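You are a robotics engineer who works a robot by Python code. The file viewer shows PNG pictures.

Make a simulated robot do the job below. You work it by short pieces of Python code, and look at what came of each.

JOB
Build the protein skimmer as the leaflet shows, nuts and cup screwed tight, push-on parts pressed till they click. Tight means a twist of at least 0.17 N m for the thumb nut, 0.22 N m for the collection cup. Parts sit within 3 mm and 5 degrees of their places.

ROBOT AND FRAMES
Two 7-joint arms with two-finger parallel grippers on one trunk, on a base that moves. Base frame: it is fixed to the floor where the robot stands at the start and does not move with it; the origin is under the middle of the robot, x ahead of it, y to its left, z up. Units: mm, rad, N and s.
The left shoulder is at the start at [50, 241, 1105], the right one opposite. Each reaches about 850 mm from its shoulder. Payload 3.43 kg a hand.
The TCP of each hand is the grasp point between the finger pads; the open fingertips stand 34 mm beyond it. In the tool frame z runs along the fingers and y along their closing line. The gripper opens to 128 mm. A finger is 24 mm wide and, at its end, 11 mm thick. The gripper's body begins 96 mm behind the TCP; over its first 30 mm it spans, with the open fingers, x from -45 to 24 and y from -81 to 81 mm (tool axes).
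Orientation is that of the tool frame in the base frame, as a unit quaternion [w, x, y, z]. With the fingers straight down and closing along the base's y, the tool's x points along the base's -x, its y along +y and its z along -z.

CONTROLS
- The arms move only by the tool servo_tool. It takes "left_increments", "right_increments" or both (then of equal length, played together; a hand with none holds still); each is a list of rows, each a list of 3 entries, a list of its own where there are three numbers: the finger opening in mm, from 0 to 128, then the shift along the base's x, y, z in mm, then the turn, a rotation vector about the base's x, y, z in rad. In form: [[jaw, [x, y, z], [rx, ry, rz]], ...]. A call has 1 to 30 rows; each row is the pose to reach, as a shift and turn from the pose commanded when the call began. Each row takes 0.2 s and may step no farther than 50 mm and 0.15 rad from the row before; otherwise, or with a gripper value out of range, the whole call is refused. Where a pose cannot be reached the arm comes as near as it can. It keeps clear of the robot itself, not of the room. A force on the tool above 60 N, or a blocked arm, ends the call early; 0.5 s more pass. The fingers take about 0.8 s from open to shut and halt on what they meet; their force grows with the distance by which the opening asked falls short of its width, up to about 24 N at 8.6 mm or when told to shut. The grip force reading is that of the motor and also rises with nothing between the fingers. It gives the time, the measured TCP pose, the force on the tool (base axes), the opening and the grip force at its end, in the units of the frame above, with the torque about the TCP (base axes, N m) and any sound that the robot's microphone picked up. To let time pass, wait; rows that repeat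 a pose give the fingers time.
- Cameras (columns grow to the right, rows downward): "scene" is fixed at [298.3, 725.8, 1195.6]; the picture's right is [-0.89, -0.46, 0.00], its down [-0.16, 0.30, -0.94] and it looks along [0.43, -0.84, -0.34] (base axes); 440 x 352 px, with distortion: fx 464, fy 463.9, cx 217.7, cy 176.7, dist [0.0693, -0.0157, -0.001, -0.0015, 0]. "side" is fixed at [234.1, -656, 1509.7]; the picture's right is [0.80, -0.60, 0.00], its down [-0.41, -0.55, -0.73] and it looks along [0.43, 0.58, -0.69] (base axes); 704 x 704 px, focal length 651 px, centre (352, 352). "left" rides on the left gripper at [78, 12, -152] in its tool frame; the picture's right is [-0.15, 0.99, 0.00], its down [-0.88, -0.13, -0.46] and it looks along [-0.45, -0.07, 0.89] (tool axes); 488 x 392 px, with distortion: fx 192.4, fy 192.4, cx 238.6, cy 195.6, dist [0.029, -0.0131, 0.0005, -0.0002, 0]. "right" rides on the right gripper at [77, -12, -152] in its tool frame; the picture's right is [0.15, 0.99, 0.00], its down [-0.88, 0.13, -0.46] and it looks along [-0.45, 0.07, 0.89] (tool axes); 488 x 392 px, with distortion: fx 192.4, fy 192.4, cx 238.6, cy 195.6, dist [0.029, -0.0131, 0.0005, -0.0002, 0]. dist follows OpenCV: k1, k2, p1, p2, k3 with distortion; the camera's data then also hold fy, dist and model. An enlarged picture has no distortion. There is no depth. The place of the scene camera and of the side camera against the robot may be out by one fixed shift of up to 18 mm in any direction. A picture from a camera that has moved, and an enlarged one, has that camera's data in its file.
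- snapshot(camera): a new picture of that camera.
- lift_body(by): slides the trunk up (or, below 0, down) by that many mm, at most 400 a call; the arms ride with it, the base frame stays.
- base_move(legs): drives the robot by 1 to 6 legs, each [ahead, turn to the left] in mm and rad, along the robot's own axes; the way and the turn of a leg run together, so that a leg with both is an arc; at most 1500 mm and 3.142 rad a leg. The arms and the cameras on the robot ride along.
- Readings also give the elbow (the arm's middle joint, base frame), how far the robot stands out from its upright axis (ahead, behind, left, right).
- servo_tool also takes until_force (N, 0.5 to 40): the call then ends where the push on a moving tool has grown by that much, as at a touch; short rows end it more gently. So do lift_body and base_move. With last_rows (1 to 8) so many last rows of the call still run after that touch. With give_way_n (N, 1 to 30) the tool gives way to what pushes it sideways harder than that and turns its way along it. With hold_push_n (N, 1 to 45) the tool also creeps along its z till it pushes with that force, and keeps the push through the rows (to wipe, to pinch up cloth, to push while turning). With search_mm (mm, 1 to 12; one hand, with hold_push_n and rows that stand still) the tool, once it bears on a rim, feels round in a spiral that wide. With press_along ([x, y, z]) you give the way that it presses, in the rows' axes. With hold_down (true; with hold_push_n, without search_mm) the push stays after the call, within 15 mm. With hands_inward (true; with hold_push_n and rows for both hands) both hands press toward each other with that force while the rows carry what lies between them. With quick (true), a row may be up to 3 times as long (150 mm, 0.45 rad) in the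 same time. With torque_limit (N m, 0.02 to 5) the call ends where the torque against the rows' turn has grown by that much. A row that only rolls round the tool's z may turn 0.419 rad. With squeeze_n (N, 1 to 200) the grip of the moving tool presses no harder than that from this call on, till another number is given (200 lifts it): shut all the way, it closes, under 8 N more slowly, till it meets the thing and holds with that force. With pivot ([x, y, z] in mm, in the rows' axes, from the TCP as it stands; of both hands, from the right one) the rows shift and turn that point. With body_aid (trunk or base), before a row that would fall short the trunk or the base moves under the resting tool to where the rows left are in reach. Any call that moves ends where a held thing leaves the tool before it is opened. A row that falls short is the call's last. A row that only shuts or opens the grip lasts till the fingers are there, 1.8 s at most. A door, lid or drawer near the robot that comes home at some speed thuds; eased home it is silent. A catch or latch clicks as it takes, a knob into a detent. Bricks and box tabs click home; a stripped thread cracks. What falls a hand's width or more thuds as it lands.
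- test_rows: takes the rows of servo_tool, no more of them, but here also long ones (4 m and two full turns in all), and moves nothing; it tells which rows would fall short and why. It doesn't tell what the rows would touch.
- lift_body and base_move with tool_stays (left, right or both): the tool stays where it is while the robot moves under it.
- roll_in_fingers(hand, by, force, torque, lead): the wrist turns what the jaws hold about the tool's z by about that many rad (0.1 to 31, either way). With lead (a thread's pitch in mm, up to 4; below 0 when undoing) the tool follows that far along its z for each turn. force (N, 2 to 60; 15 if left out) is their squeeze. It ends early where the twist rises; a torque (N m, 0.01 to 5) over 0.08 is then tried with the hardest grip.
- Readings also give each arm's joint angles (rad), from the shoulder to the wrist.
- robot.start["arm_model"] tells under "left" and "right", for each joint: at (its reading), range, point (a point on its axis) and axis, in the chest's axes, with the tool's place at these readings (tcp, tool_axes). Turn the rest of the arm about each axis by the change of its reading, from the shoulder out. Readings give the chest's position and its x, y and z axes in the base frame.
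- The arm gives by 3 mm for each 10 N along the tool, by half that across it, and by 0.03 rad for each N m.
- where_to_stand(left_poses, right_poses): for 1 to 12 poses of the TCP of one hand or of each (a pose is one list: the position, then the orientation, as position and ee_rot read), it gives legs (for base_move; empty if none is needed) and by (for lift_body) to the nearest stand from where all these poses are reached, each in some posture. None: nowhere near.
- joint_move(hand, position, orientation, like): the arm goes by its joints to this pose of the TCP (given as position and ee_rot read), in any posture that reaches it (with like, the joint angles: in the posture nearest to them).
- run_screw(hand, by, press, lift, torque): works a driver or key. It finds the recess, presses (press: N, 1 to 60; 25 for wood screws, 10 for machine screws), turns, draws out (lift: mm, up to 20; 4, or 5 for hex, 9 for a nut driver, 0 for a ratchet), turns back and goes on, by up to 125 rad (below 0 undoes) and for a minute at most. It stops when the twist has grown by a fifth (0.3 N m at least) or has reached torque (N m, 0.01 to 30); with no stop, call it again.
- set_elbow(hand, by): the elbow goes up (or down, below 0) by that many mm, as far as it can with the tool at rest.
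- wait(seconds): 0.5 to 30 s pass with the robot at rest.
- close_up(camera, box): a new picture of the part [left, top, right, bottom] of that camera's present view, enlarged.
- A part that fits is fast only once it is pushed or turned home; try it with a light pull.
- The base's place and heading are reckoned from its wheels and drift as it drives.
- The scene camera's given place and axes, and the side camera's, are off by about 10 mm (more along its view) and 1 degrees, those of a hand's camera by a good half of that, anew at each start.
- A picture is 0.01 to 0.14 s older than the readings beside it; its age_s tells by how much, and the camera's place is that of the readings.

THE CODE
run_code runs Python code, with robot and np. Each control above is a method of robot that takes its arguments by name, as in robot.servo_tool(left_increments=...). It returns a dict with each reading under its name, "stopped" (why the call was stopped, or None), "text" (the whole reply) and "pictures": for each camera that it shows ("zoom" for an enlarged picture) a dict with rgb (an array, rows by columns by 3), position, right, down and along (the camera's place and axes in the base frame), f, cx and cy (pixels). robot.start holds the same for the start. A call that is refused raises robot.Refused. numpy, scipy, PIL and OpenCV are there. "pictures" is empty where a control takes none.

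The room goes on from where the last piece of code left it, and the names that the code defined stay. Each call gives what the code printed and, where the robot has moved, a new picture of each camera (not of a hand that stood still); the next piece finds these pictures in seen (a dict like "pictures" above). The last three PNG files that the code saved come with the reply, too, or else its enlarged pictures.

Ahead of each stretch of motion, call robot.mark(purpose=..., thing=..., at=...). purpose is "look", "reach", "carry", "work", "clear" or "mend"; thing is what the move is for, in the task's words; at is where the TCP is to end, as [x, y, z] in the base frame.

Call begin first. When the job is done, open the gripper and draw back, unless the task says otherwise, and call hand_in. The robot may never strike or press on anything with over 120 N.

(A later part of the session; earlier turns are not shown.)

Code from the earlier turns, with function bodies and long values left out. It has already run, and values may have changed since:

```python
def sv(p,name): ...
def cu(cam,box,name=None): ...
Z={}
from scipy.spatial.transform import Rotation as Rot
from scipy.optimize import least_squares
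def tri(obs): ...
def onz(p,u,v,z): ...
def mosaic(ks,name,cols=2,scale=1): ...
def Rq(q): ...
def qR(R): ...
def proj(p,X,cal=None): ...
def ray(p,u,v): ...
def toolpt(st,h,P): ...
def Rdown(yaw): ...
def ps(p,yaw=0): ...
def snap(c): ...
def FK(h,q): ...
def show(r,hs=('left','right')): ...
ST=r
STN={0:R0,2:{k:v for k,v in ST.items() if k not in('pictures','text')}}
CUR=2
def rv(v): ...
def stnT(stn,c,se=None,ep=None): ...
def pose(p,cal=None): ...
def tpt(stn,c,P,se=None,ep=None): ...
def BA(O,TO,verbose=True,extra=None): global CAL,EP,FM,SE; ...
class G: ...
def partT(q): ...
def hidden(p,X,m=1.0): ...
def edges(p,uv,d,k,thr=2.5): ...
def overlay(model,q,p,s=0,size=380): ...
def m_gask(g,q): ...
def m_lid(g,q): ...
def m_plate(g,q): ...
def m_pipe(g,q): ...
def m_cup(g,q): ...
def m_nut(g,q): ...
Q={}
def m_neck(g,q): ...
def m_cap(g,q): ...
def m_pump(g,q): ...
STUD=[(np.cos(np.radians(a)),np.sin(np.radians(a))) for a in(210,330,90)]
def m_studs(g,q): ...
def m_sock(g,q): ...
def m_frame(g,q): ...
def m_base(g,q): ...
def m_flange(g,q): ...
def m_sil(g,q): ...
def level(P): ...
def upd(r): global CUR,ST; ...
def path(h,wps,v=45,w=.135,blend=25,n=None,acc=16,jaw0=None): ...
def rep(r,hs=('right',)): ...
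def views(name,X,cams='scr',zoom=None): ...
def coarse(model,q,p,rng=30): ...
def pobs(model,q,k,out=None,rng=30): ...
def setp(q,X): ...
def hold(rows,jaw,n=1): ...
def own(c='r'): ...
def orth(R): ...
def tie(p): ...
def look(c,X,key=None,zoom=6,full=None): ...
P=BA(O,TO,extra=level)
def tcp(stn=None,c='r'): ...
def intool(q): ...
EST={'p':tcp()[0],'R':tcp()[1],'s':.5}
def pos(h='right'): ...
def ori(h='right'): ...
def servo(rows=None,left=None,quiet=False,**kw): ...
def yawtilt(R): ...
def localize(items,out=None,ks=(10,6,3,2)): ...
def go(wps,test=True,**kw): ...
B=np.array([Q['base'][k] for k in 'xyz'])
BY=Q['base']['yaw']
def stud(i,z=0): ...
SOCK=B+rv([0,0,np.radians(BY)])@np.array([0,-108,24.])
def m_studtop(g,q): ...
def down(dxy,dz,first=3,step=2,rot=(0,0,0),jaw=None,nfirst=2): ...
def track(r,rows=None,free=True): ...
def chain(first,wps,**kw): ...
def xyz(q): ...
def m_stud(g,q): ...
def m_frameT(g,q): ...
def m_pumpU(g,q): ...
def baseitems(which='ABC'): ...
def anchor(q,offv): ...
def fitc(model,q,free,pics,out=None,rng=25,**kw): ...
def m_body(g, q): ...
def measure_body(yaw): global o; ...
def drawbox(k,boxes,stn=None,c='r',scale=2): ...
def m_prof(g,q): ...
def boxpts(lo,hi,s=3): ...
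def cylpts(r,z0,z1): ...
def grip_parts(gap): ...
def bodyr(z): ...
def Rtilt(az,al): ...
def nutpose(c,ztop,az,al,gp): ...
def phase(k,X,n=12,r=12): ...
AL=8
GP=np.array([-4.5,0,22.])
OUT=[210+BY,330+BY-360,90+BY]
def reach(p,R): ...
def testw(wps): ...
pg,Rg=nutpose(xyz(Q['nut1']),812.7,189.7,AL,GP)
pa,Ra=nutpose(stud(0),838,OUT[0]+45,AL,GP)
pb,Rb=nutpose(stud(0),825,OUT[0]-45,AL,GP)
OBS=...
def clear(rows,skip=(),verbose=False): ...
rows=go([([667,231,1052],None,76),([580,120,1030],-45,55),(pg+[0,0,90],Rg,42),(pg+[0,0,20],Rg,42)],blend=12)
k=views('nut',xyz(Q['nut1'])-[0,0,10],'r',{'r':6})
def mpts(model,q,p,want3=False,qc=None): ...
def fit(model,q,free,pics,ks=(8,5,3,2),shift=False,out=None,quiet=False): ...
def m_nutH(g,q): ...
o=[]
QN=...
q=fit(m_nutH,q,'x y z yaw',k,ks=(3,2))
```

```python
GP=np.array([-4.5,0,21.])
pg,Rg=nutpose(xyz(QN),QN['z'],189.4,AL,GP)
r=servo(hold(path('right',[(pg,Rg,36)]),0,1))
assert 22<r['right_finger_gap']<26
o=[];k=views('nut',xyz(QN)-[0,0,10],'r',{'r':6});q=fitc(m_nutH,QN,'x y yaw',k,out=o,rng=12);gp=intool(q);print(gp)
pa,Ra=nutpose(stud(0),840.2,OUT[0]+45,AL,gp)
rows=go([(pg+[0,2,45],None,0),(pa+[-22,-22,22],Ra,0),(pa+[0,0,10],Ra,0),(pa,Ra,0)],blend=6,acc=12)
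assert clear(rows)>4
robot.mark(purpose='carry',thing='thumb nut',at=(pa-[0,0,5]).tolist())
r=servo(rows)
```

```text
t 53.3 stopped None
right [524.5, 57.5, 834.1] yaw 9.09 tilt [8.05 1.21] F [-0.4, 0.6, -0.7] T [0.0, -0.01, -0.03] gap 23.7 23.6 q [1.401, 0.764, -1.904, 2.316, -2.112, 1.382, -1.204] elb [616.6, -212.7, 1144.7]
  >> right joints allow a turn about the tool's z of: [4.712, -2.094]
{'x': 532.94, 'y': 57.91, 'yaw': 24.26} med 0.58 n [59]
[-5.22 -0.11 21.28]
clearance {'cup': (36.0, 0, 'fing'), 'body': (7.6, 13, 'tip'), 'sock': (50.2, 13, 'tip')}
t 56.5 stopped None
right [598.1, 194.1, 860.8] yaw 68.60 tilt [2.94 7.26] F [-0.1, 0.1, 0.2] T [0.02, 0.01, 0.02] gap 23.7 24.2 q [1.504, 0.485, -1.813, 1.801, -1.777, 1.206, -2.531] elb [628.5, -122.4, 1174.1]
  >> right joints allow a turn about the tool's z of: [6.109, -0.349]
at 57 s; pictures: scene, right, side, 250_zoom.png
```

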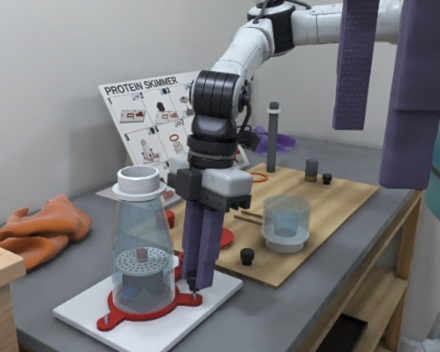

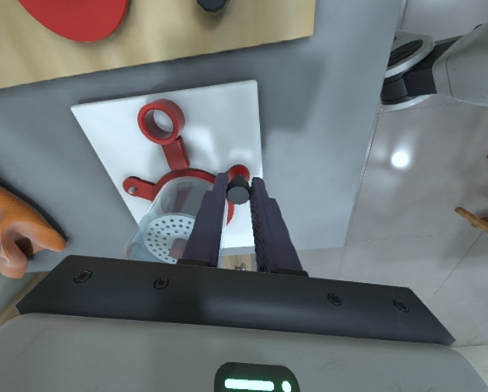

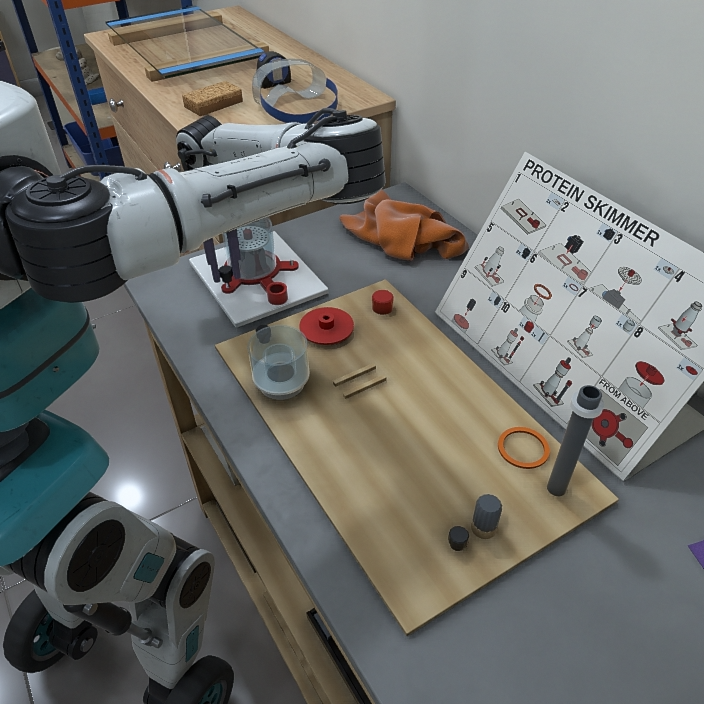

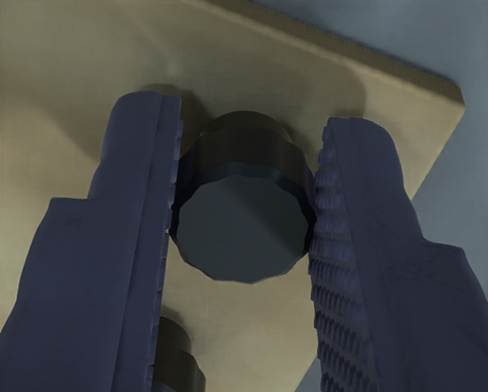

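```python
def m_ears(g,q):
    for i,s in enumerate(STUD):
        if i not in q.get('ears',(0,1,2)) or (g.c,i) in(('s',2),('c',1)): continue
        c=np.array(s)*q['Rs'];a0=np.degrees(np.arctan2(s[1],s[0])-np.arctan2(g.cam[1]-c[1],g.cam[0]-c[0]))
        g.circ(q['re'],0,[(a0-85,a0+85)],c=c,n=20);g.circ(q['re'],-6,[(-40,40)],c=c,n=6)
    g.circ(q['R'],0,'front')
o=[]
kb=[k for k in Z if k.endswith('_fl') and k[0] in 'sc'][-2:];print(kb)
QF=fit(m_ears,setp(dict(Q['flange'],yaw=BY),B+[0,0,6]),'x y z yaw',kb,ks=(4,3,2),out=o)
def m_stud2(g,q):
    g.circ(1.95,15.8,n=12)
    if np.hypot(*g.cam[:2])>.15*g.cam[2]: g.sil(2.95,7,14,n=8)
def locbase(ears=(0,1,2),studs=(),sock=True,out=None):
    it=[(m_ears,dict(QF,ears=(i,)),views('e%d'%i,stud(i,6),'r',{'r':5})[0]) for i in ears]
    it+=[(m_stud2,setp({},stud(i)),'r%d_e%d'%(CUR,i)) for i in studs]
    if sock: it.append((m_sock,Q['base'],views('S',SOCK,'r',{'r':5})[0]))
    localize(it,out,ks=(10,6,4,3,2))
locbase((0,1),(1,),out=o)
p,R=tcp();q0=setp(dict(QN,yaw=24.3+OUT[0]+45-189.4),p+R@gp)
k=views('nut',xyz(q0)-[0,0,15],zoom={'r':6})
q2=fit(m_nutH,q0,'x y yaw',k[2:],out=o,ks=(5,3,2));print(intool(q2),xyz(q2))
q2=fit(m_nutH,q2,'x y z yaw rx ry',k[2:],ks=(3,2));print(intool(q2))
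q=fit(m_nutH,q0,'x y z yaw',k[:2],out=o,ks=(6,4,3,2));q=fit(m_nutH,q,'x y z yaw rx ry',k[:2],ks=(3,2))
qs=fit(m_stud2,setp({},stud(0)),'x y',k[:2],ks=(3,2));print(stud(0))
mosaic(o,'a.png',4)
```

```text
['s18_fl', 'c18_fl']
{'x': 667.68, 'y': 232.55, 'z': 800.91, 'yaw': -6.16} med 0.19 n [65, 67]
localized [597.56 193.19 863.05] (69.02, array([2.06, 7.57])) was [597.84 194.56 860.61] med 0.47 [29, 30, 14, 59]
{'x': 600.19, 'y': 200.79, 'yaw': 83.34} med 0.42 n [54]
[-5.18 -0.03 21.28] [600.19 200.79 842.68]
{'x': 599.98, 'y': 199.85, 'z': 844.14, 'yaw': 83.81, 'rx': -0.43, 'ry': 0.95} med 0.29 n [57]
[-4.44 -0.15 19.69]
{'x': 600.75, 'y': 200.69, 'z': 841.75, 'yaw': 83.83} med 0.16 n [62, 44]
{'x': 600.69, 'y': 200.8, 'z': 841.72, 'yaw': 83.5, 'rx': -0.46, 'ry': -0.68} med 0.19 n [61, 43]
{'x': 600.83, 'y': 202.24} med 0.35 n [20, 28]
[600.8  202.25 795.09]
at 57 s; pictures: a.png
```

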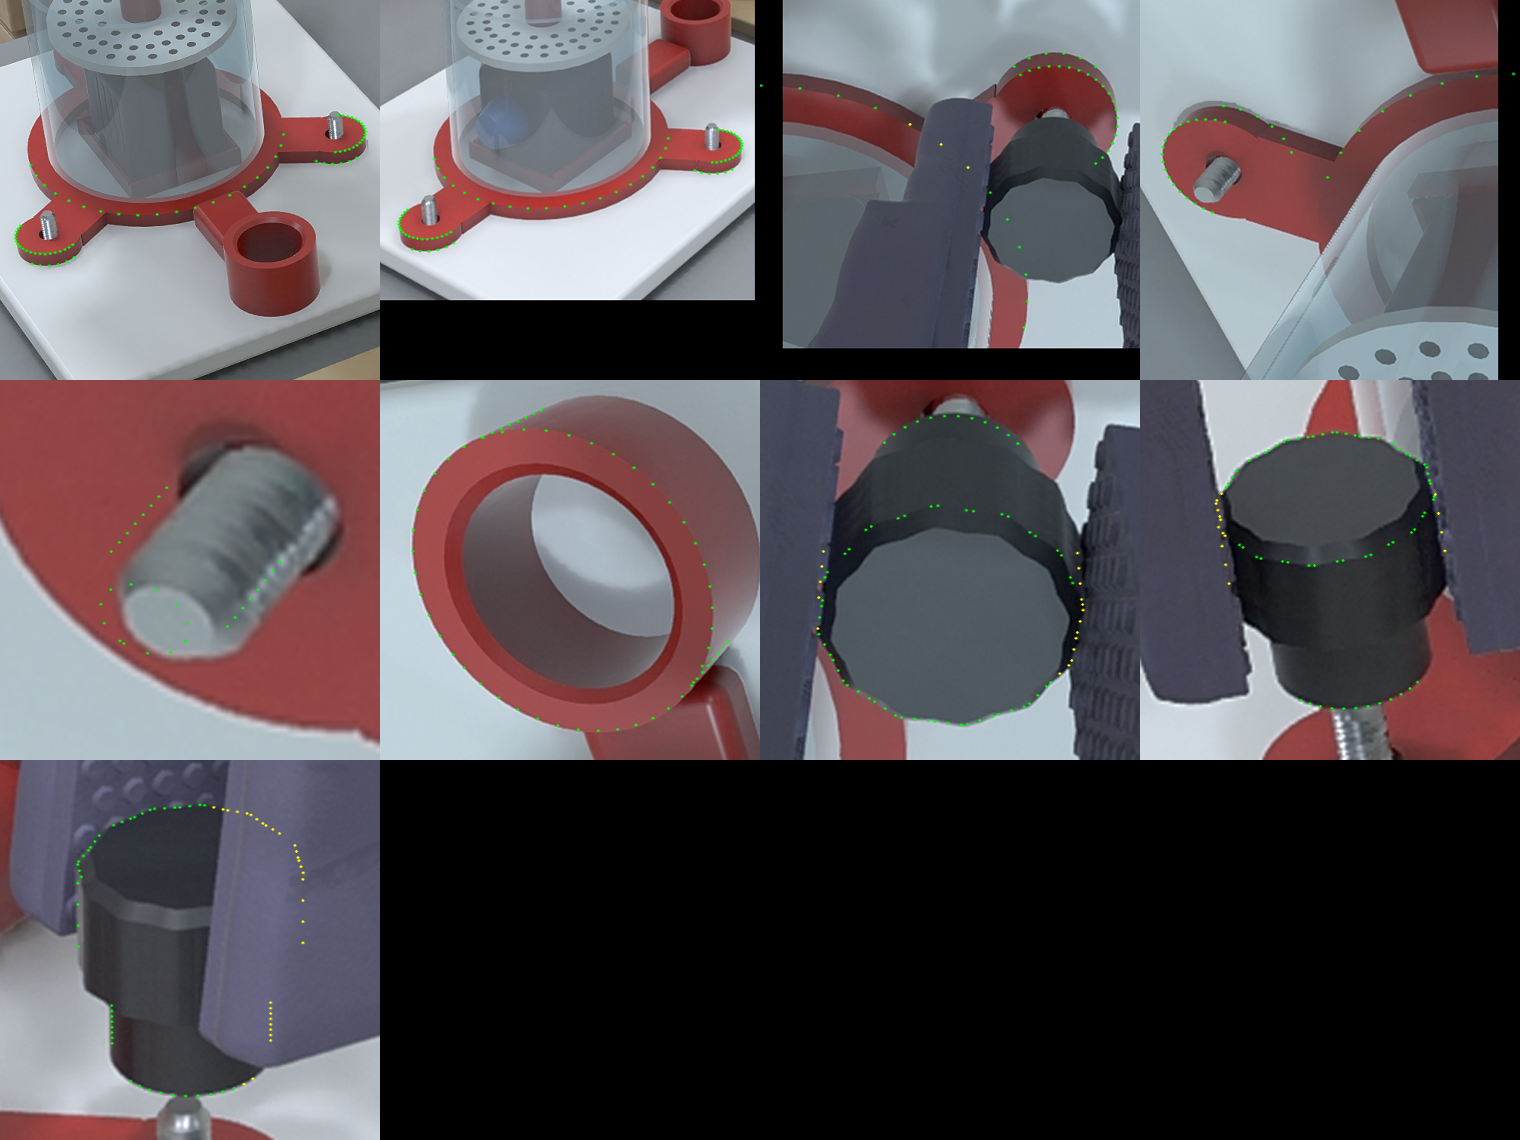

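```python
kb=views('fl',B+[0,0,6],'sc',{'c':3.5});QF=fit(m_ears,QF,'x y z yaw',kb,ks=(5,3,2))
EST.update(p=np.array([597.9,193.6,861.5]),R=Rq(STN[CUR]['right_ee_rot']))
locbase((0,1),(1,));q2=fit(m_nutH,setp(q0,tcp()[0]+tcp()[1]@gp),'x y yaw',k[2:],ks=(5,3,2));print(intool(q2),xyz(q2))
anchor(q,gp)
robot.mark(purpose='work',thing='thumb nut',at=(pa-[0,0,6]).tolist())
r=servo(down((.05,1.55),11,first=3.5,step=1.25),until_force=4)
def nutnow(yaw,cams='sc',out=None):
    p,R=tcp();q0=setp(dict(QN,yaw=yaw),p+R@gp)
    k=views('nut',xyz(q0)-[0,0,15],cams,zoom={'r':6})
    return fitc(m_nutH,q0,'x y z yaw',k,out=out,rng=14)
o=[];q=nutnow(83.7,out=o);mosaic(o,'a.png')
```

```text
{'x': 668.93, 'y': 232.0, 'z': 800.93, 'yaw': -6.14} med 0.20 n [63, 67]
localized [597.89 193.84 860.96] (68.71, array([2.97, 7.43])) was [597.9 193.6 861.5] med 0.28 [30, 29, 27, 60]
{'x': 600.88, 'y': 201.37, 'yaw': 82.66} med 0.55 n [61]
[-5.18 -0.02 21.27] [600.88 201.37 840.62]
t 58.5 stopped None
right [598.0, 195.9, 849.3] yaw 68.61 tilt [3.1  7.23] F [-0.2, -1.7, 0.0] T [-0.02, 0.02, 0.0] gap 23.7 24.2 q [1.484, 0.471, -1.824, 1.78, -1.796, 1.19, -2.531] elb [626.9, -120.4, 1165.5]
  >> right joints allow a turn about the tool's z of: [6.109, -0.349]
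{'x': 601.01, 'y': 202.63, 'z': 830.32, 'yaw': 84.36} med 0.28 n [55, 41]
at 59 s; pictures: scene, right, side, a.png
```

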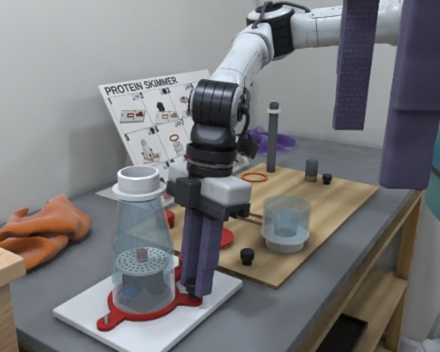

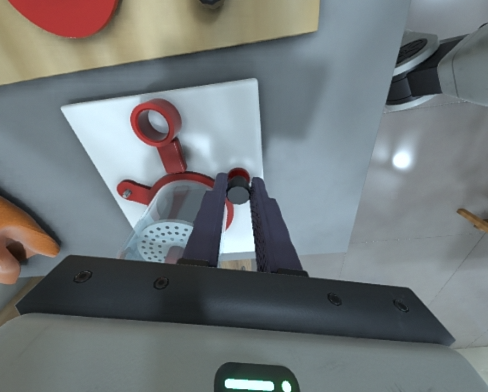

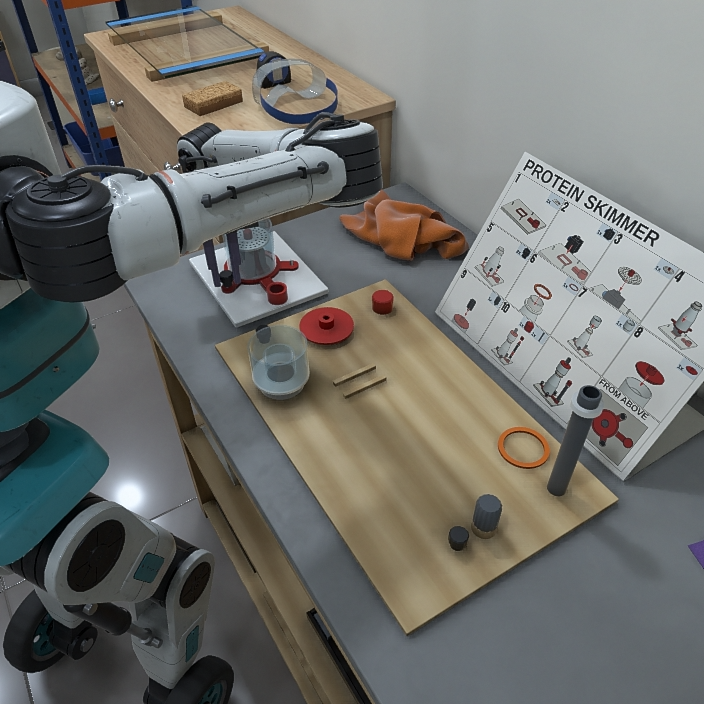

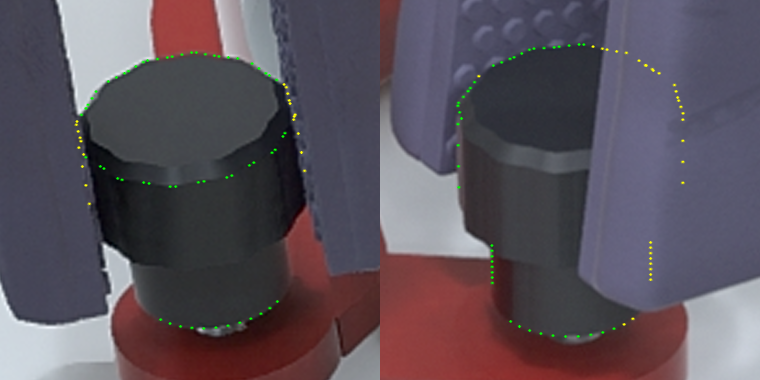

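```python
anchor(q,gp)
r=servo([[0,[-.15,-.4,-z],[0,0,0]] for z in(1,2,3)],until_force=4)
o=[];q=nutnow(83.7,out=o);mosaic(o,'a.png')
```

```text
t 59.7 stopped stopped in row 3 (right hand): the force on the tool changed by as much as was asked; the commanded pose now lies on the row's line, as far along as the tool got
right [598.8, 195.7, 847.9] yaw 68.60 tilt [3.03 7.33] F [-0.1, 0.0, 0.0] T [-0.01, -0.05, -0.01] gap 23.7 24.3 q [1.48, 0.475, -1.826, 1.784, -1.803, 1.185, -2.527] elb [628.6, -119.9, 1164.7]
  >> right joints allow a turn about the tool's z of: [6.109, -0.524]
  >> stopped in row 3 (right hand): the force on the tool changed by as much as was asked; the commanded pose now lies on the row's line, as far along as the tool got
{'x': 600.39, 'y': 202.29, 'z': 828.46, 'yaw': 83.08} med 0.28 n [64, 41]
at 60 s; pictures: scene, side, a.png
```

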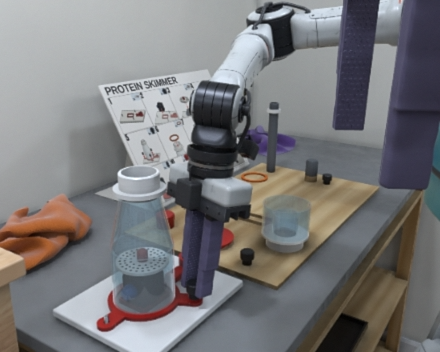

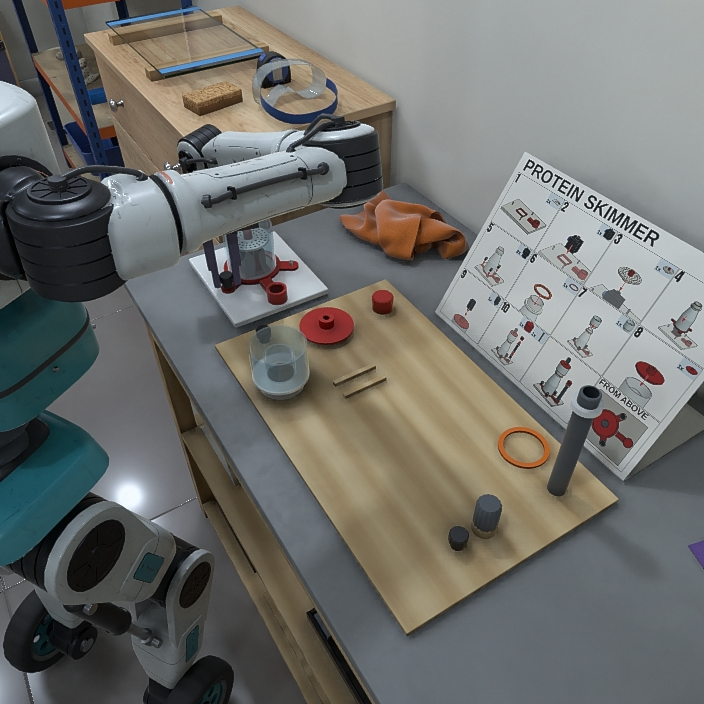

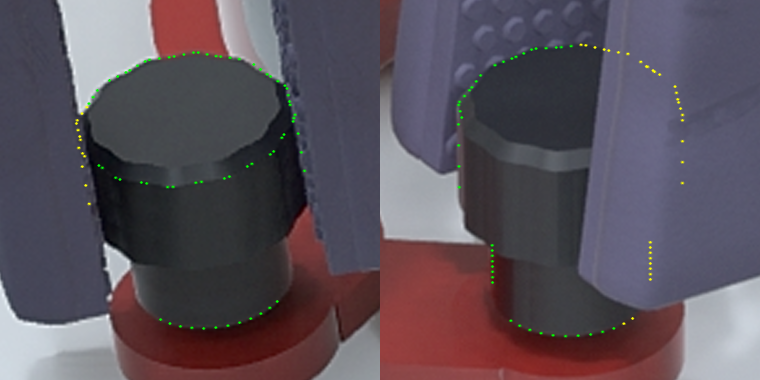

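```python
anchor(q,gp)
def row(j,p,R): return [float(j),(p-pos()).tolist(),Rot.from_matrix(R@ori().T).as_rotvec().tolist()]
def azof(R=None):
    R=ori() if R is None else R;return float(np.degrees(np.arctan2(R[1,0],R[0,0])))
def near(a,ref): return ref+(a-ref+180)%360-180
def arc(c,j,a0,a1,z0,z1,g,step=8.2):
    n=max(1,int(np.ceil(abs(a1-a0)/step)))
    return [row(j,*nutpose(c,z0+(z1-z0)*f,a0+(a1-a0)*f,AL,g)) for f in np.arange(1,n+1)/n]
def twist(r,c):
    d=np.array(r['right_position'])-c;F=np.array(r['right_ft_force']);return round(r['right_wrist_torque'][2]+(d[0]*F[1]-d[1]*F[0])/1000,3)
c=stud(0);a0=near(azof(),OUT[0]);print(a0)
rows=arc(c,0,a0,OUT[0]-45,827.0,826.6,gp);clear(rows)
r=servo(rows,torque_limit=.15);print(twist(r,c))
o=[];q=nutnow(83.7-90,out=o);mosaic(o,'a.png')
```

```text
248.6013432692573
clearance {'body': (7.5, 10, 'tip'), 'sock': (49.9, 0, 'tip')}
t 62.3 stopped None
right [593.2, 205.2, 846.9] yaw -21.16 tilt [ 7.71 -2.95] F [0.1, -0.8, 5.3] T [-0.05, 0.06, 0.0] gap 23.7 24.2 q [1.393, 0.312, -1.719, 1.665, -1.88, 1.473, -0.927] elb [612.0, -71.4, 1140.4]
  >> right joints allow a turn about the tool's z of: [4.363, -2.094]
0.006
{'x': 600.36, 'y': 202.22, 'z': 828.17, 'yaw': -5.33} med 0.14 n [19, 28]
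at 62 s; pictures: scene, right, side, a.png
```

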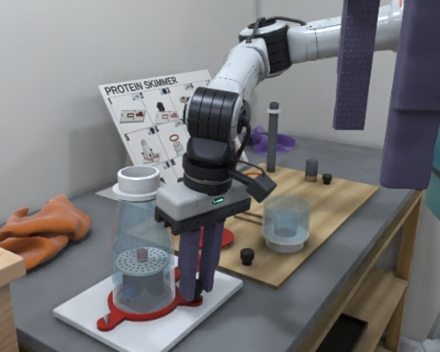

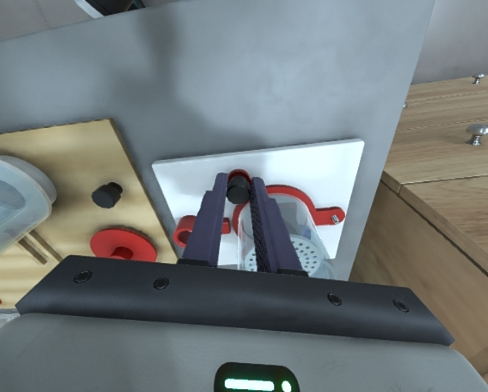

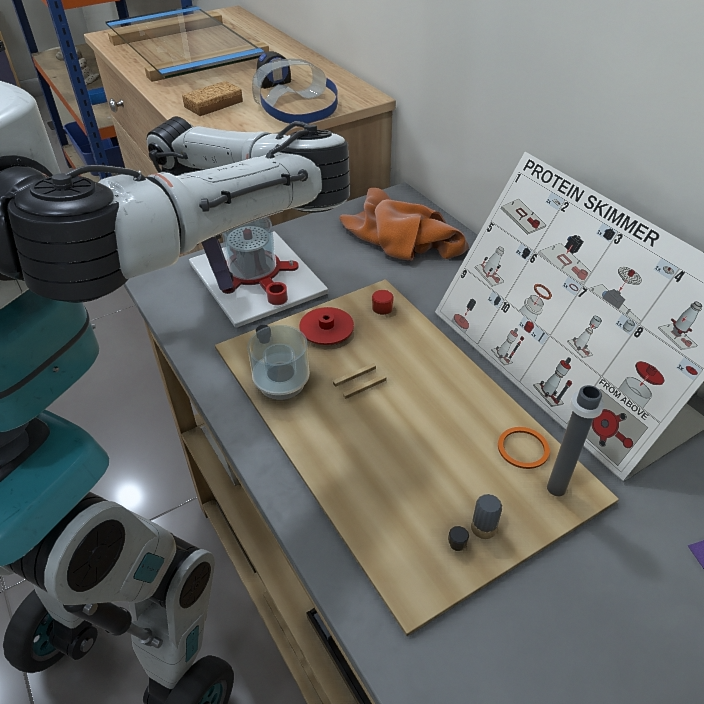

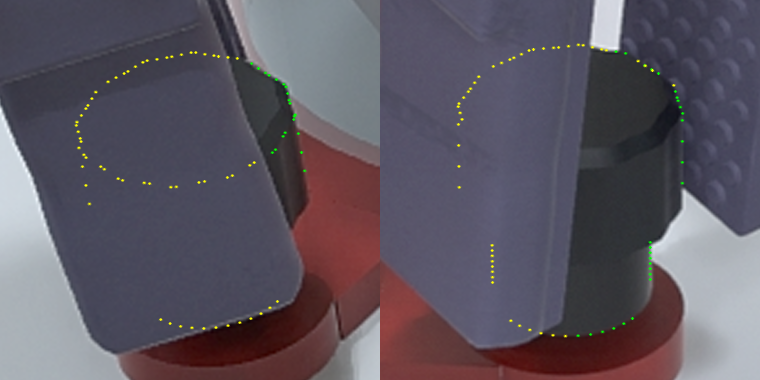

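```python
def servo_dr(rows,**kw):
    """as servo, the pose kept by dead reckoning"""
    p=pos()+rows[-1][1];R=rv(rows[-1][2])@ori();r=servo(rows,quiet=True,**kw)
    if r['stopped'] is None: EST.update(p=p,R=R,s=.4)
    return r
def extra(r): return [l for l in r['text'].split('\n') if not l.startswith(('t:','left','right','trunk','robot x','stands','chest'))]
p,R=nutpose(c,826.6,OUT[0]-45,AL,gp);EST.update(p=p,R=R)
def cycle(c,aS,aE,zn,press=.9,lim=.12,dz=.3,step=8.2):
    a=near(azof(),aE);z=(pos()+ori()@gp)[2]
    rows=[[31,[0,0,0],[0,0,0]]]+arc(c,31,a,aS,z,zn,gp)
    r=servo_dr(hold(rows,0));print('grip',r['right_finger_gap'],r['right_ft_force'],twist(r,c),extra(r))
    assert r['stopped'] is None and 22<r['right_finger_gap']<26
    r=servo_dr(arc(c,0,aS,aE,zn-press,zn-press-dz,gp,step),torque_limit=lim)
    print(' turn t',r['t'],'az %.1f'%near(azof(Rq(r['right_ee_rot'])),aE),r['right_position'],r['right_finger_gap'],r['right_ft_force'],'twist',twist(r,c),extra(r));return r
def nutz(c,z,yaw,cams='sc',out=None):
    q0=setp(dict(QN,yaw=yaw),[c[0],c[1],z]);k=views('nut',xyz(q0)-[0,0,15],cams,zoom={'r':6})
    return fit(m_nutH,q0,'x y z yaw',k,out=out,ks=(4,3,2))
zn=828.15;o=[]
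for i in range(3):
    r=cycle(c,OUT[0]+45,OUT[0]-45,zn)
    q=nutz(c,zn-.3,-5.3,out=o);zn=q['z']
    if r['stopped'] or abs(twist(r,c))>.08: break
mosaic(o,'a.png',4)
```

```text
grip 23.7 [1.2, 1.6, -0.8] 0.033 []
 turn t 69.6 az 159.0 [593.5, 205.4, 846.4] 23.7 [-1.4, -2.3, 2.7] twist 0.021 []
{'x': 600.35, 'y': 202.33, 'z': 827.98, 'yaw': -6.69} med 0.24 n [20, 29]
grip 23.7 [-2.8, 0.9, -0.6] -0.019 []
 turn t 76.0 az 158.6 [592.5, 204.9, 845.0] 23.7 [1.0, -1.9, 0.4] twist 0.043 []
{'x': 600.45, 'y': 202.28, 'z': 827.71, 'yaw': -5.92} med 0.34 n [21, 30]
grip 23.7 [-0.2, 0.8, 0.0] 0.006 []
 turn t 82.5 az 158.7 [594.2, 203.8, 845.3] 23.7 [0.6, -1.7, 3.5] twist 0.06 []
{'x': 600.47, 'y': 202.27, 'z': 827.44, 'yaw': -5.65} med 0.30 n [18, 32]
at 82 s; pictures: scene, side, a.png
```

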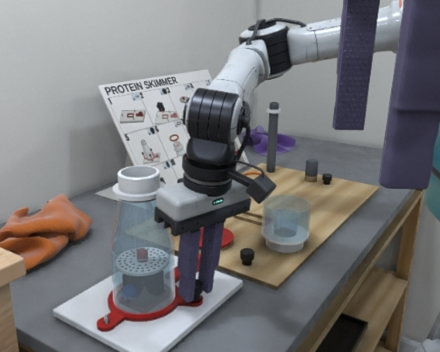

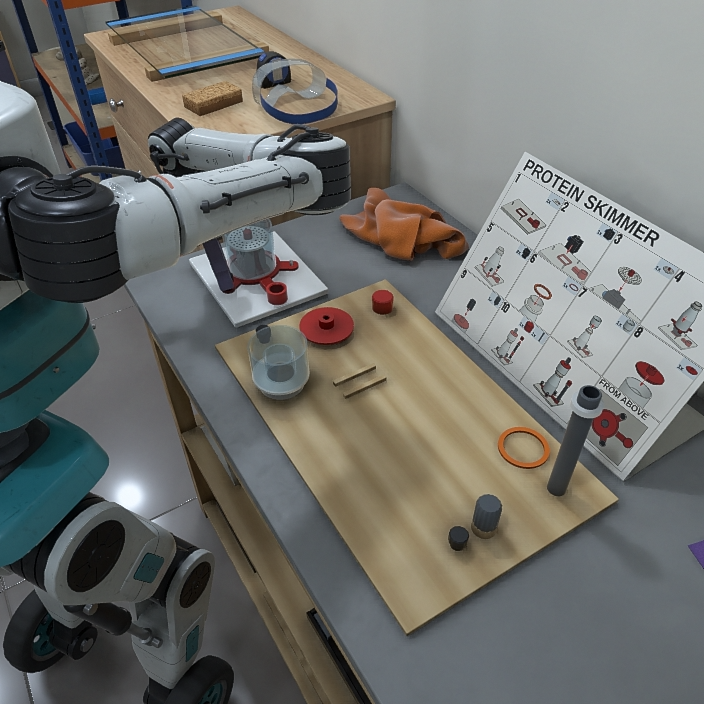

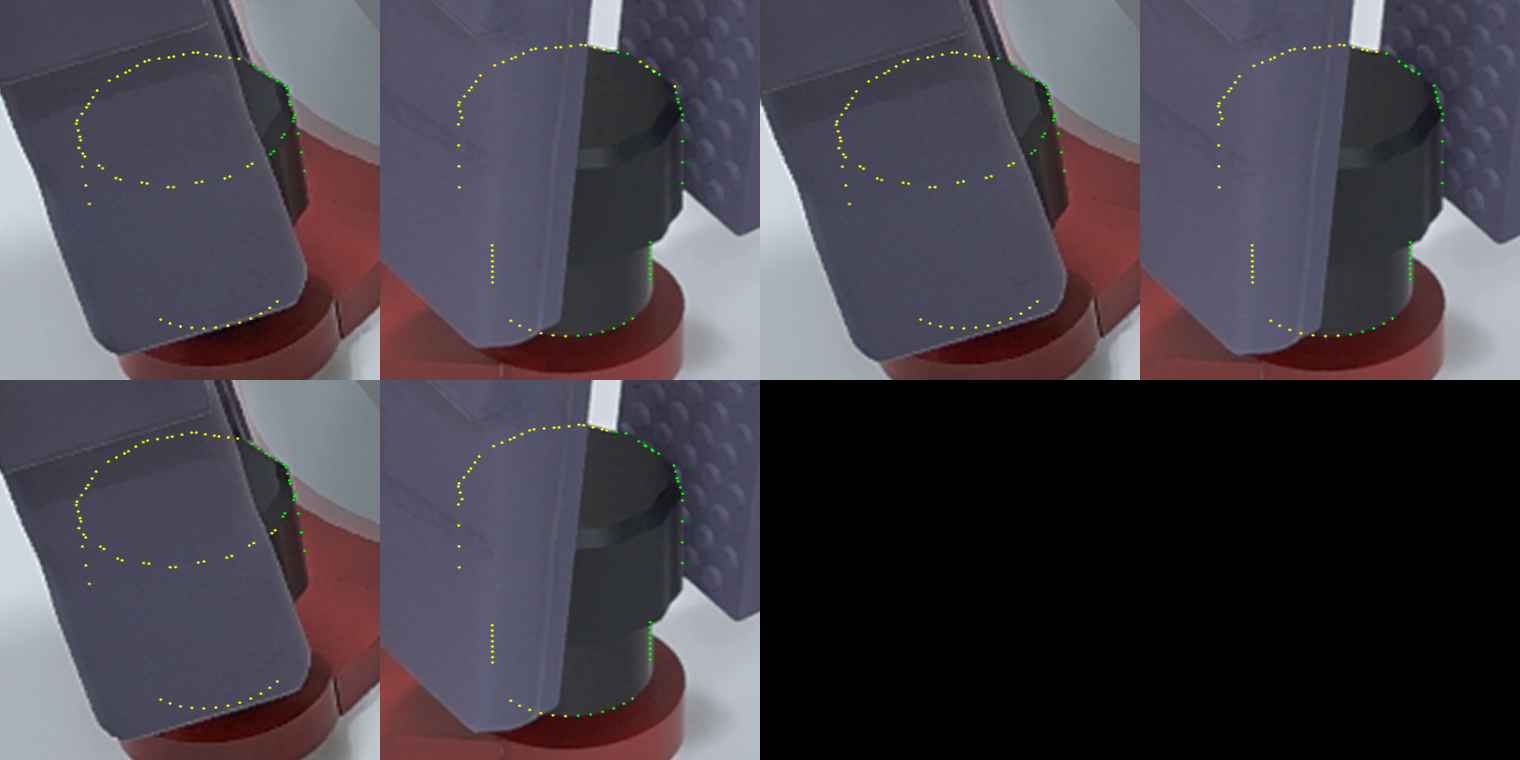

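```python
o=[]
for i in range(7):
    r=cycle(c,OUT[0]+45,OUT[0]-45,zn,press=.4,dz=.25,step=8.2 if zn>826.45 else 4.5,lim=.12)
    q=nutz(c,zn-.25,-5.3,out=o);zn=q['z']
    if r['stopped'] or abs(twist(r,c))>.09: break
mosaic(o[-4:],'a.png',4)
```

```text
grip 23.7 [0.0, -0.1, 1.2] 0.03 []
 turn t 88.8 az 158.5 [593.7, 205.0, 845.5] 23.7 [0.5, -1.3, 2.1] twist 0.038 []
{'x': 600.39, 'y': 202.26, 'z': 827.28, 'yaw': -8.02} med 0.22 n [19, 29]
grip 23.7 [-0.4, -0.7, 1.0] 0.049 []
 turn t 95.5 az 158.6 [593.0, 205.3, 846.2] 23.7 [-1.1, -1.7, -0.2] twist 0.007 []
{'x': 600.5, 'y': 202.28, 'z': 827.05, 'yaw': -7.71} med 0.31 n [21, 28]
grip 23.6 [0.4, 0.4, 0.1] 0.031 []
 turn t 102.2 az 158.6 [593.5, 203.9, 845.3] 23.6 [1.8, -1.9, 0.4] twist 0.031 []
{'x': 600.6, 'y': 202.14, 'z': 826.62, 'yaw': -7.26} med 0.28 n [20, 30]
grip 23.6 [-1.3, 0.3, 0.5] 0.03 []
 turn t 108.7 az 158.5 [592.6, 204.5, 846.1] 23.6 [-0.1, -4.3, 1.5] twist 0.035 []
{'x': 600.67, 'y': 202.16, 'z': 826.45, 'yaw': -7.69} med 0.26 n [20, 31]
grip 23.6 [-0.1, 0.2, 0.9] 0.009 []
 turn t 117.3 az 159.0 [592.8, 204.2, 845.3] 23.6 [0.7, -2.8, 3.8] twist 0.051 []
{'x': 600.72, 'y': 202.15, 'z': 826.24, 'yaw': -8.55} med 0.26 n [21, 27]
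grip 23.6 [0.0, -0.9, -0.3] 0.052 []
 turn t 125.9 az 159.0 [592.3, 204.5, 844.4] 23.6 [-0.5, -3.4, 0.8] twist 0.02 []
{'x': 600.78, 'y': 202.06, 'z': 825.94, 'yaw': -9.08} med 0.26 n [22, 27]
grip 23.6 [-0.3, 0.2, -0.1] -0.003 []
 turn t 134.0 az 158.8 [593.5, 204.8, 845.0] 23.6 [1.0, -3.9, -0.5] twist 0.006 []
{'x': 600.86, 'y': 202.08, 'z': 825.69, 'yaw': -8.59} med 0.25 n [20, 23]
at 134 s; pictures: scene, side, a.png
```

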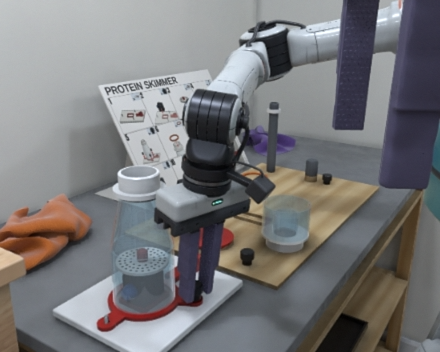

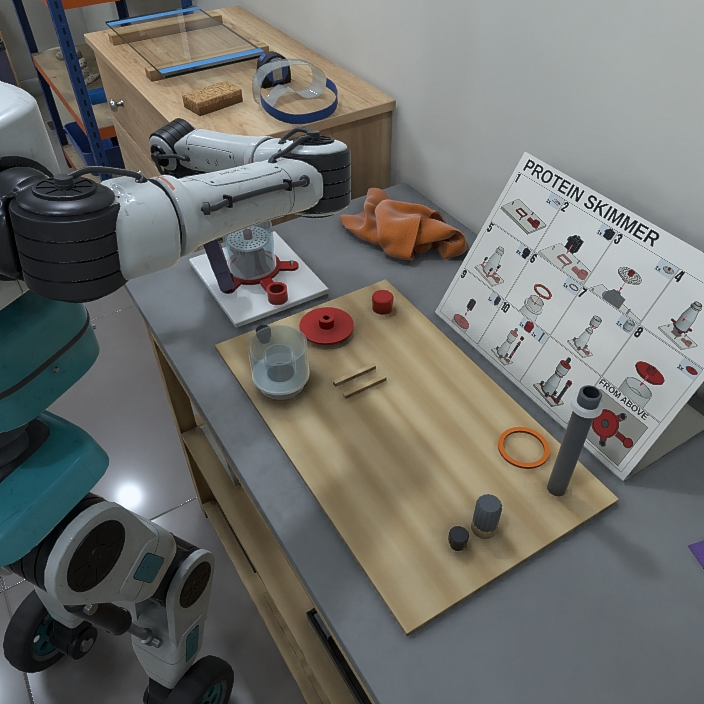

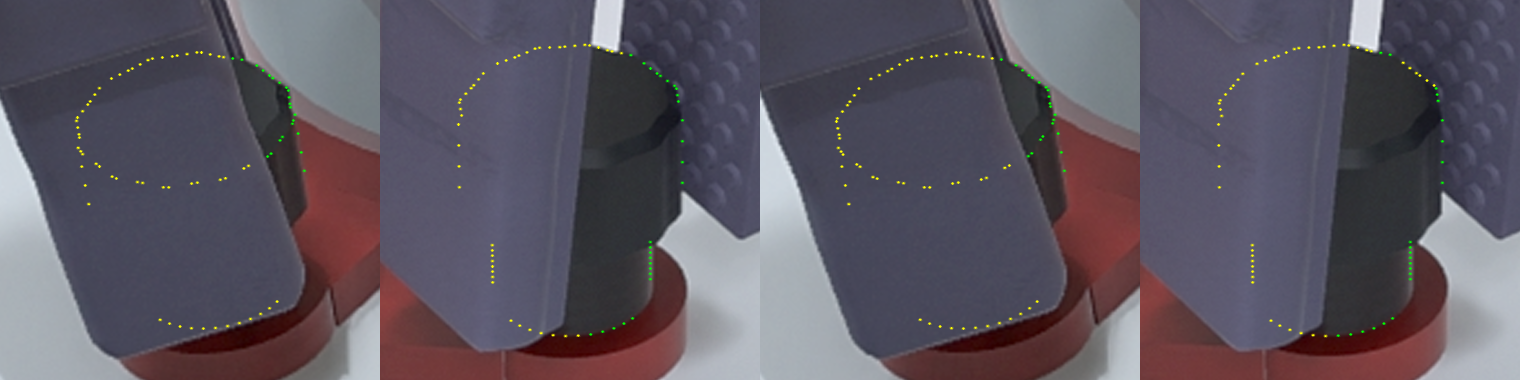

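```python
o=[]
for i in range(3):
    r=cycle(c,OUT[0]+45,OUT[0]-45,zn,press=.4,dz=.25,step=4.5,lim=.12)
    q=nutz(c,zn-.2,-8,out=o);zn=q['z']
    if r['stopped'] or abs(twist(r,c))>.09: break
mosaic(o[-4:],'a.png',4);rep(r)
```

```text
grip 23.6 [2.2, 1.2, 0.3] -0.027 []
 turn t 142.8 az 158.8 [594.8, 205.0, 844.4] 23.6 [1.0, 0.1, -0.3] twist -0.013 ['stopped in row 20 (right hand): the torque grew by the amount asked; the commanded pose is now the measured one']
{'x': 600.83, 'y': 202.13, 'z': 825.46, 'yaw': -10.7} med 0.19 n [18, 25]
t 142.8 stopped stopped in row 20 (right hand): the torque grew by the amount asked; the commanded pose is now the measured one
right [594.8, 205.0, 844.4] yaw -21.15 tilt [ 7.63 -2.7 ] F [1.0, 0.1, -0.3] T [-0.02, 0.02, -0.01] gap 23.6 23.5 q [1.363, 0.321, -1.688, 1.667, -1.906, 1.489, -0.941] elb [616.1, -76.6, 1131.5]
  >> right joints allow a turn about the tool's z of: [4.363, -2.094]
  >> stopped in row 20 (right hand): the torque grew by the amount asked; the commanded pose is now the measured one
at 143 s; pictures: scene, side, a.png
```

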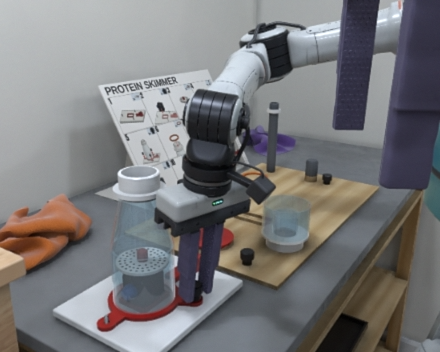

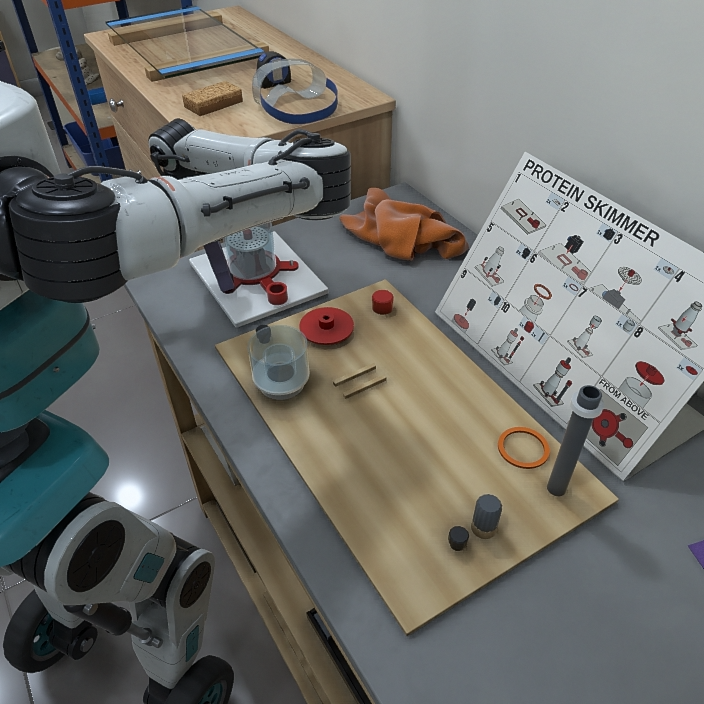

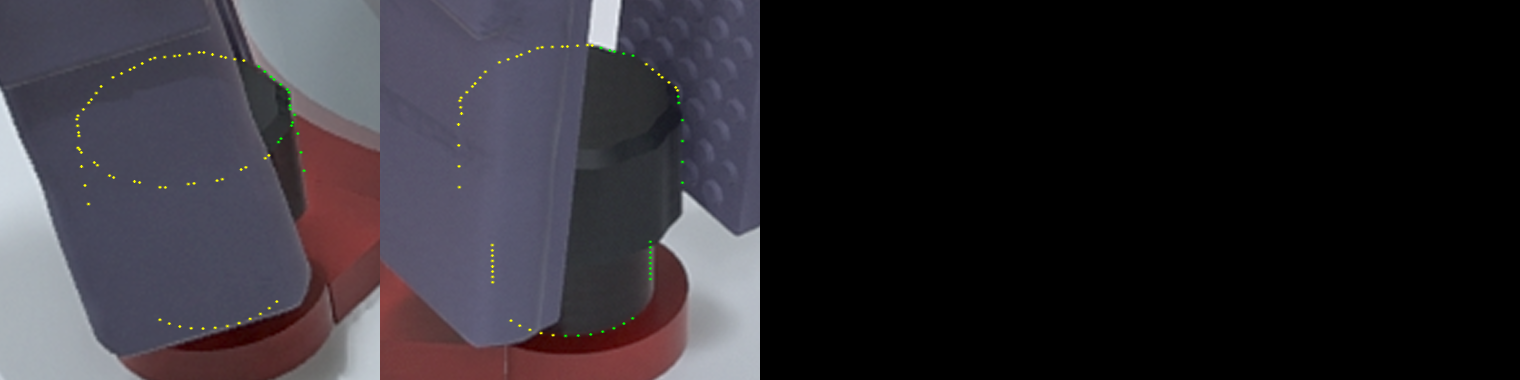

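```python
def turn_here(c,deg,step=1.,jaw=0,dz=0):
    """rows that turn the tool as it stands about the upright axis through c"""
    d=pos()-np.array([c[0],c[1],pos()[2]]);n=int(round(abs(deg)/step))
    return [[jaw,((rv([0,0,a])@d-d)+[0,0,dz*a/np.radians(deg)]).tolist(),[0,0,float(a)]] for a in np.radians(deg)*np.arange(1,n+1)/n]
def see_nut(c,zn,yaw):
    """anchor the tool's place on the nut as the hand camera sees it"""
    k=views('nut',[c[0],c[1],zn-10],'r',{'r':6});EST['R']=tcp()[1]
    q=fitc(m_nutH,setp(dict(QN,yaw=yaw),[c[0],c[1],zn]),'x y yaw',k,rng=18);g=intool(q);print('nut in tool',g)
    anchor(setp({},[c[0],c[1],zn]),g);return q,g
q,g=see_nut(c,zn,-10.5)
rows=turn_here(c,-10);clear(rows)
r=servo(rows,torque_limit=.25);print(twist(r,c))
o=[];q=nutz(c,zn,-13,out=o);mosaic(o,'a.png')
```

```text
{'x': 600.04, 'y': 202.41, 'yaw': -10.29} med 0.46 n [63]
nut in tool [-3.91 -0.12 19.76]
clearance {'body': (3.6, 9, 'fing'), 'sock': (58.2, 0, 'tip')}
t 147.5 stopped None
right [594.7, 205.3, 844.2] yaw -30.23 tilt [ 7.11 -3.93] F [-0.4, 0.3, -0.4] T [0.07, -0.08, 0.22] gap 23.6 24.4 q [1.353, 0.305, -1.672, 1.637, -1.899, 1.517, -0.798] elb [620.4, -69.0, 1126.9]
  >> right joints allow a turn about the tool's z of: [4.189, -2.269]
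0.219
{'x': 600.94, 'y': 202.09, 'z': 825.45, 'yaw': -19.04} med 0.25 n [18, 38]
at 148 s; pictures: scene, right, side, a.png
```

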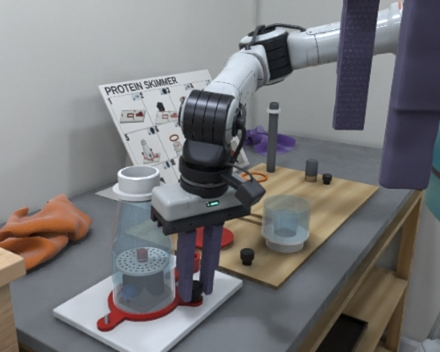

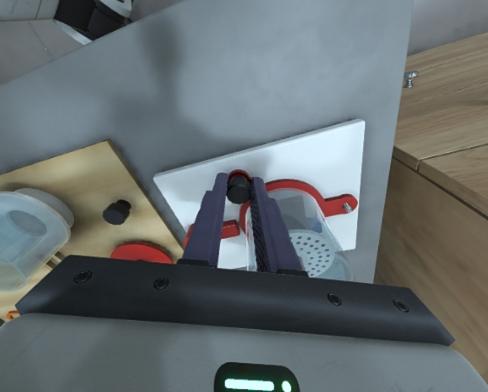

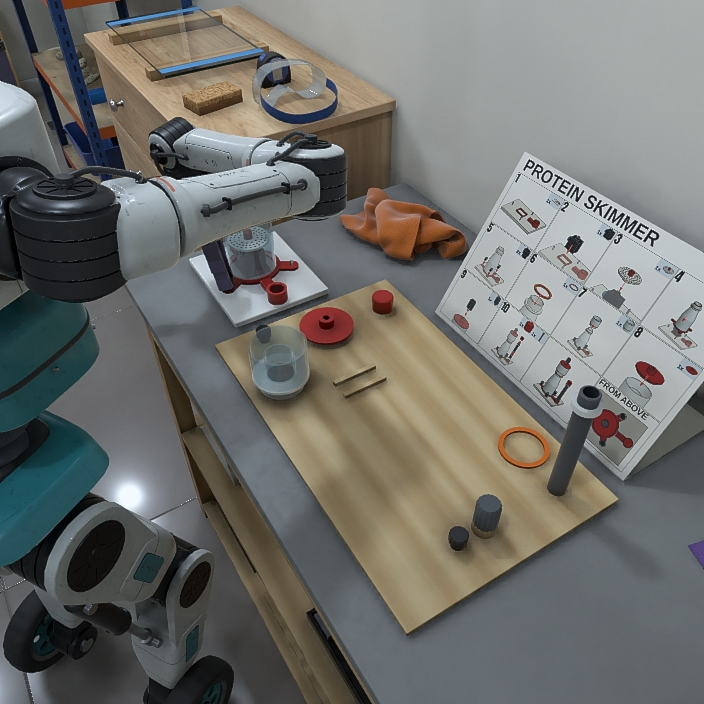

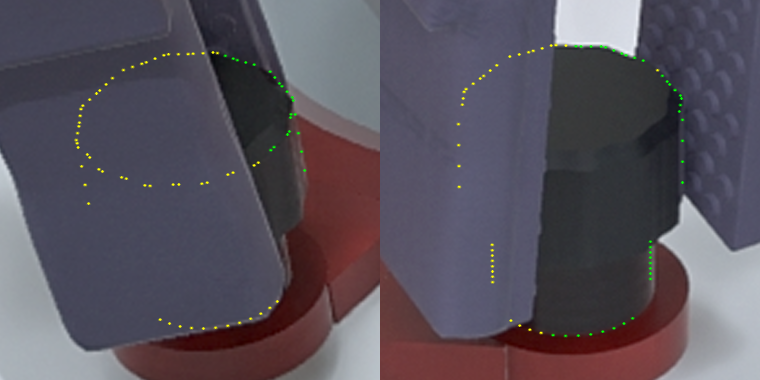

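```python
rows=turn_here(c,-4,step=1.33);clear(rows)
r=servo(rows);print(twist(r,c))
o=[];q=nutz(c,zn,-22.5,out=o);mosaic(o,'a.png')
kb=views('fl',B+[0,0,6],'sc',{'c':3.5});QF=fit(m_ears,QF,'x y z yaw',kb,ks=(5,3,2));fit(m_sock,Q['base'],'x y',kb,ks=(5,3,2));
```

```text
clearance {'body': (2.2, 2, 'house')}
t 148.4 stopped None
right [594.9, 205.7, 844.2] yaw -34.56 tilt [ 6.86 -4.53] F [-0.5, -0.7, -0.3] T [-0.02, 0.05, 0.25] gap 23.6 23.9 q [1.347, 0.298, -1.665, 1.623, -1.894, 1.527, -0.733] elb [617.6, -71.9, 1123.7]
  >> right joints allow a turn about the tool's z of: [4.014, -2.269]
0.256
{'x': 600.84, 'y': 202.06, 'z': 825.44, 'yaw': -24.43} med 0.14 n [25, 39]
{'x': 668.63, 'y': 231.77, 'z': 800.94, 'yaw': -6.17} med 0.22 n [45, 64]
{'x': 668.44, 'y': 232.06} med 0.19 n [60, 18]
at 148 s; pictures: scene, right, side, a.png
```

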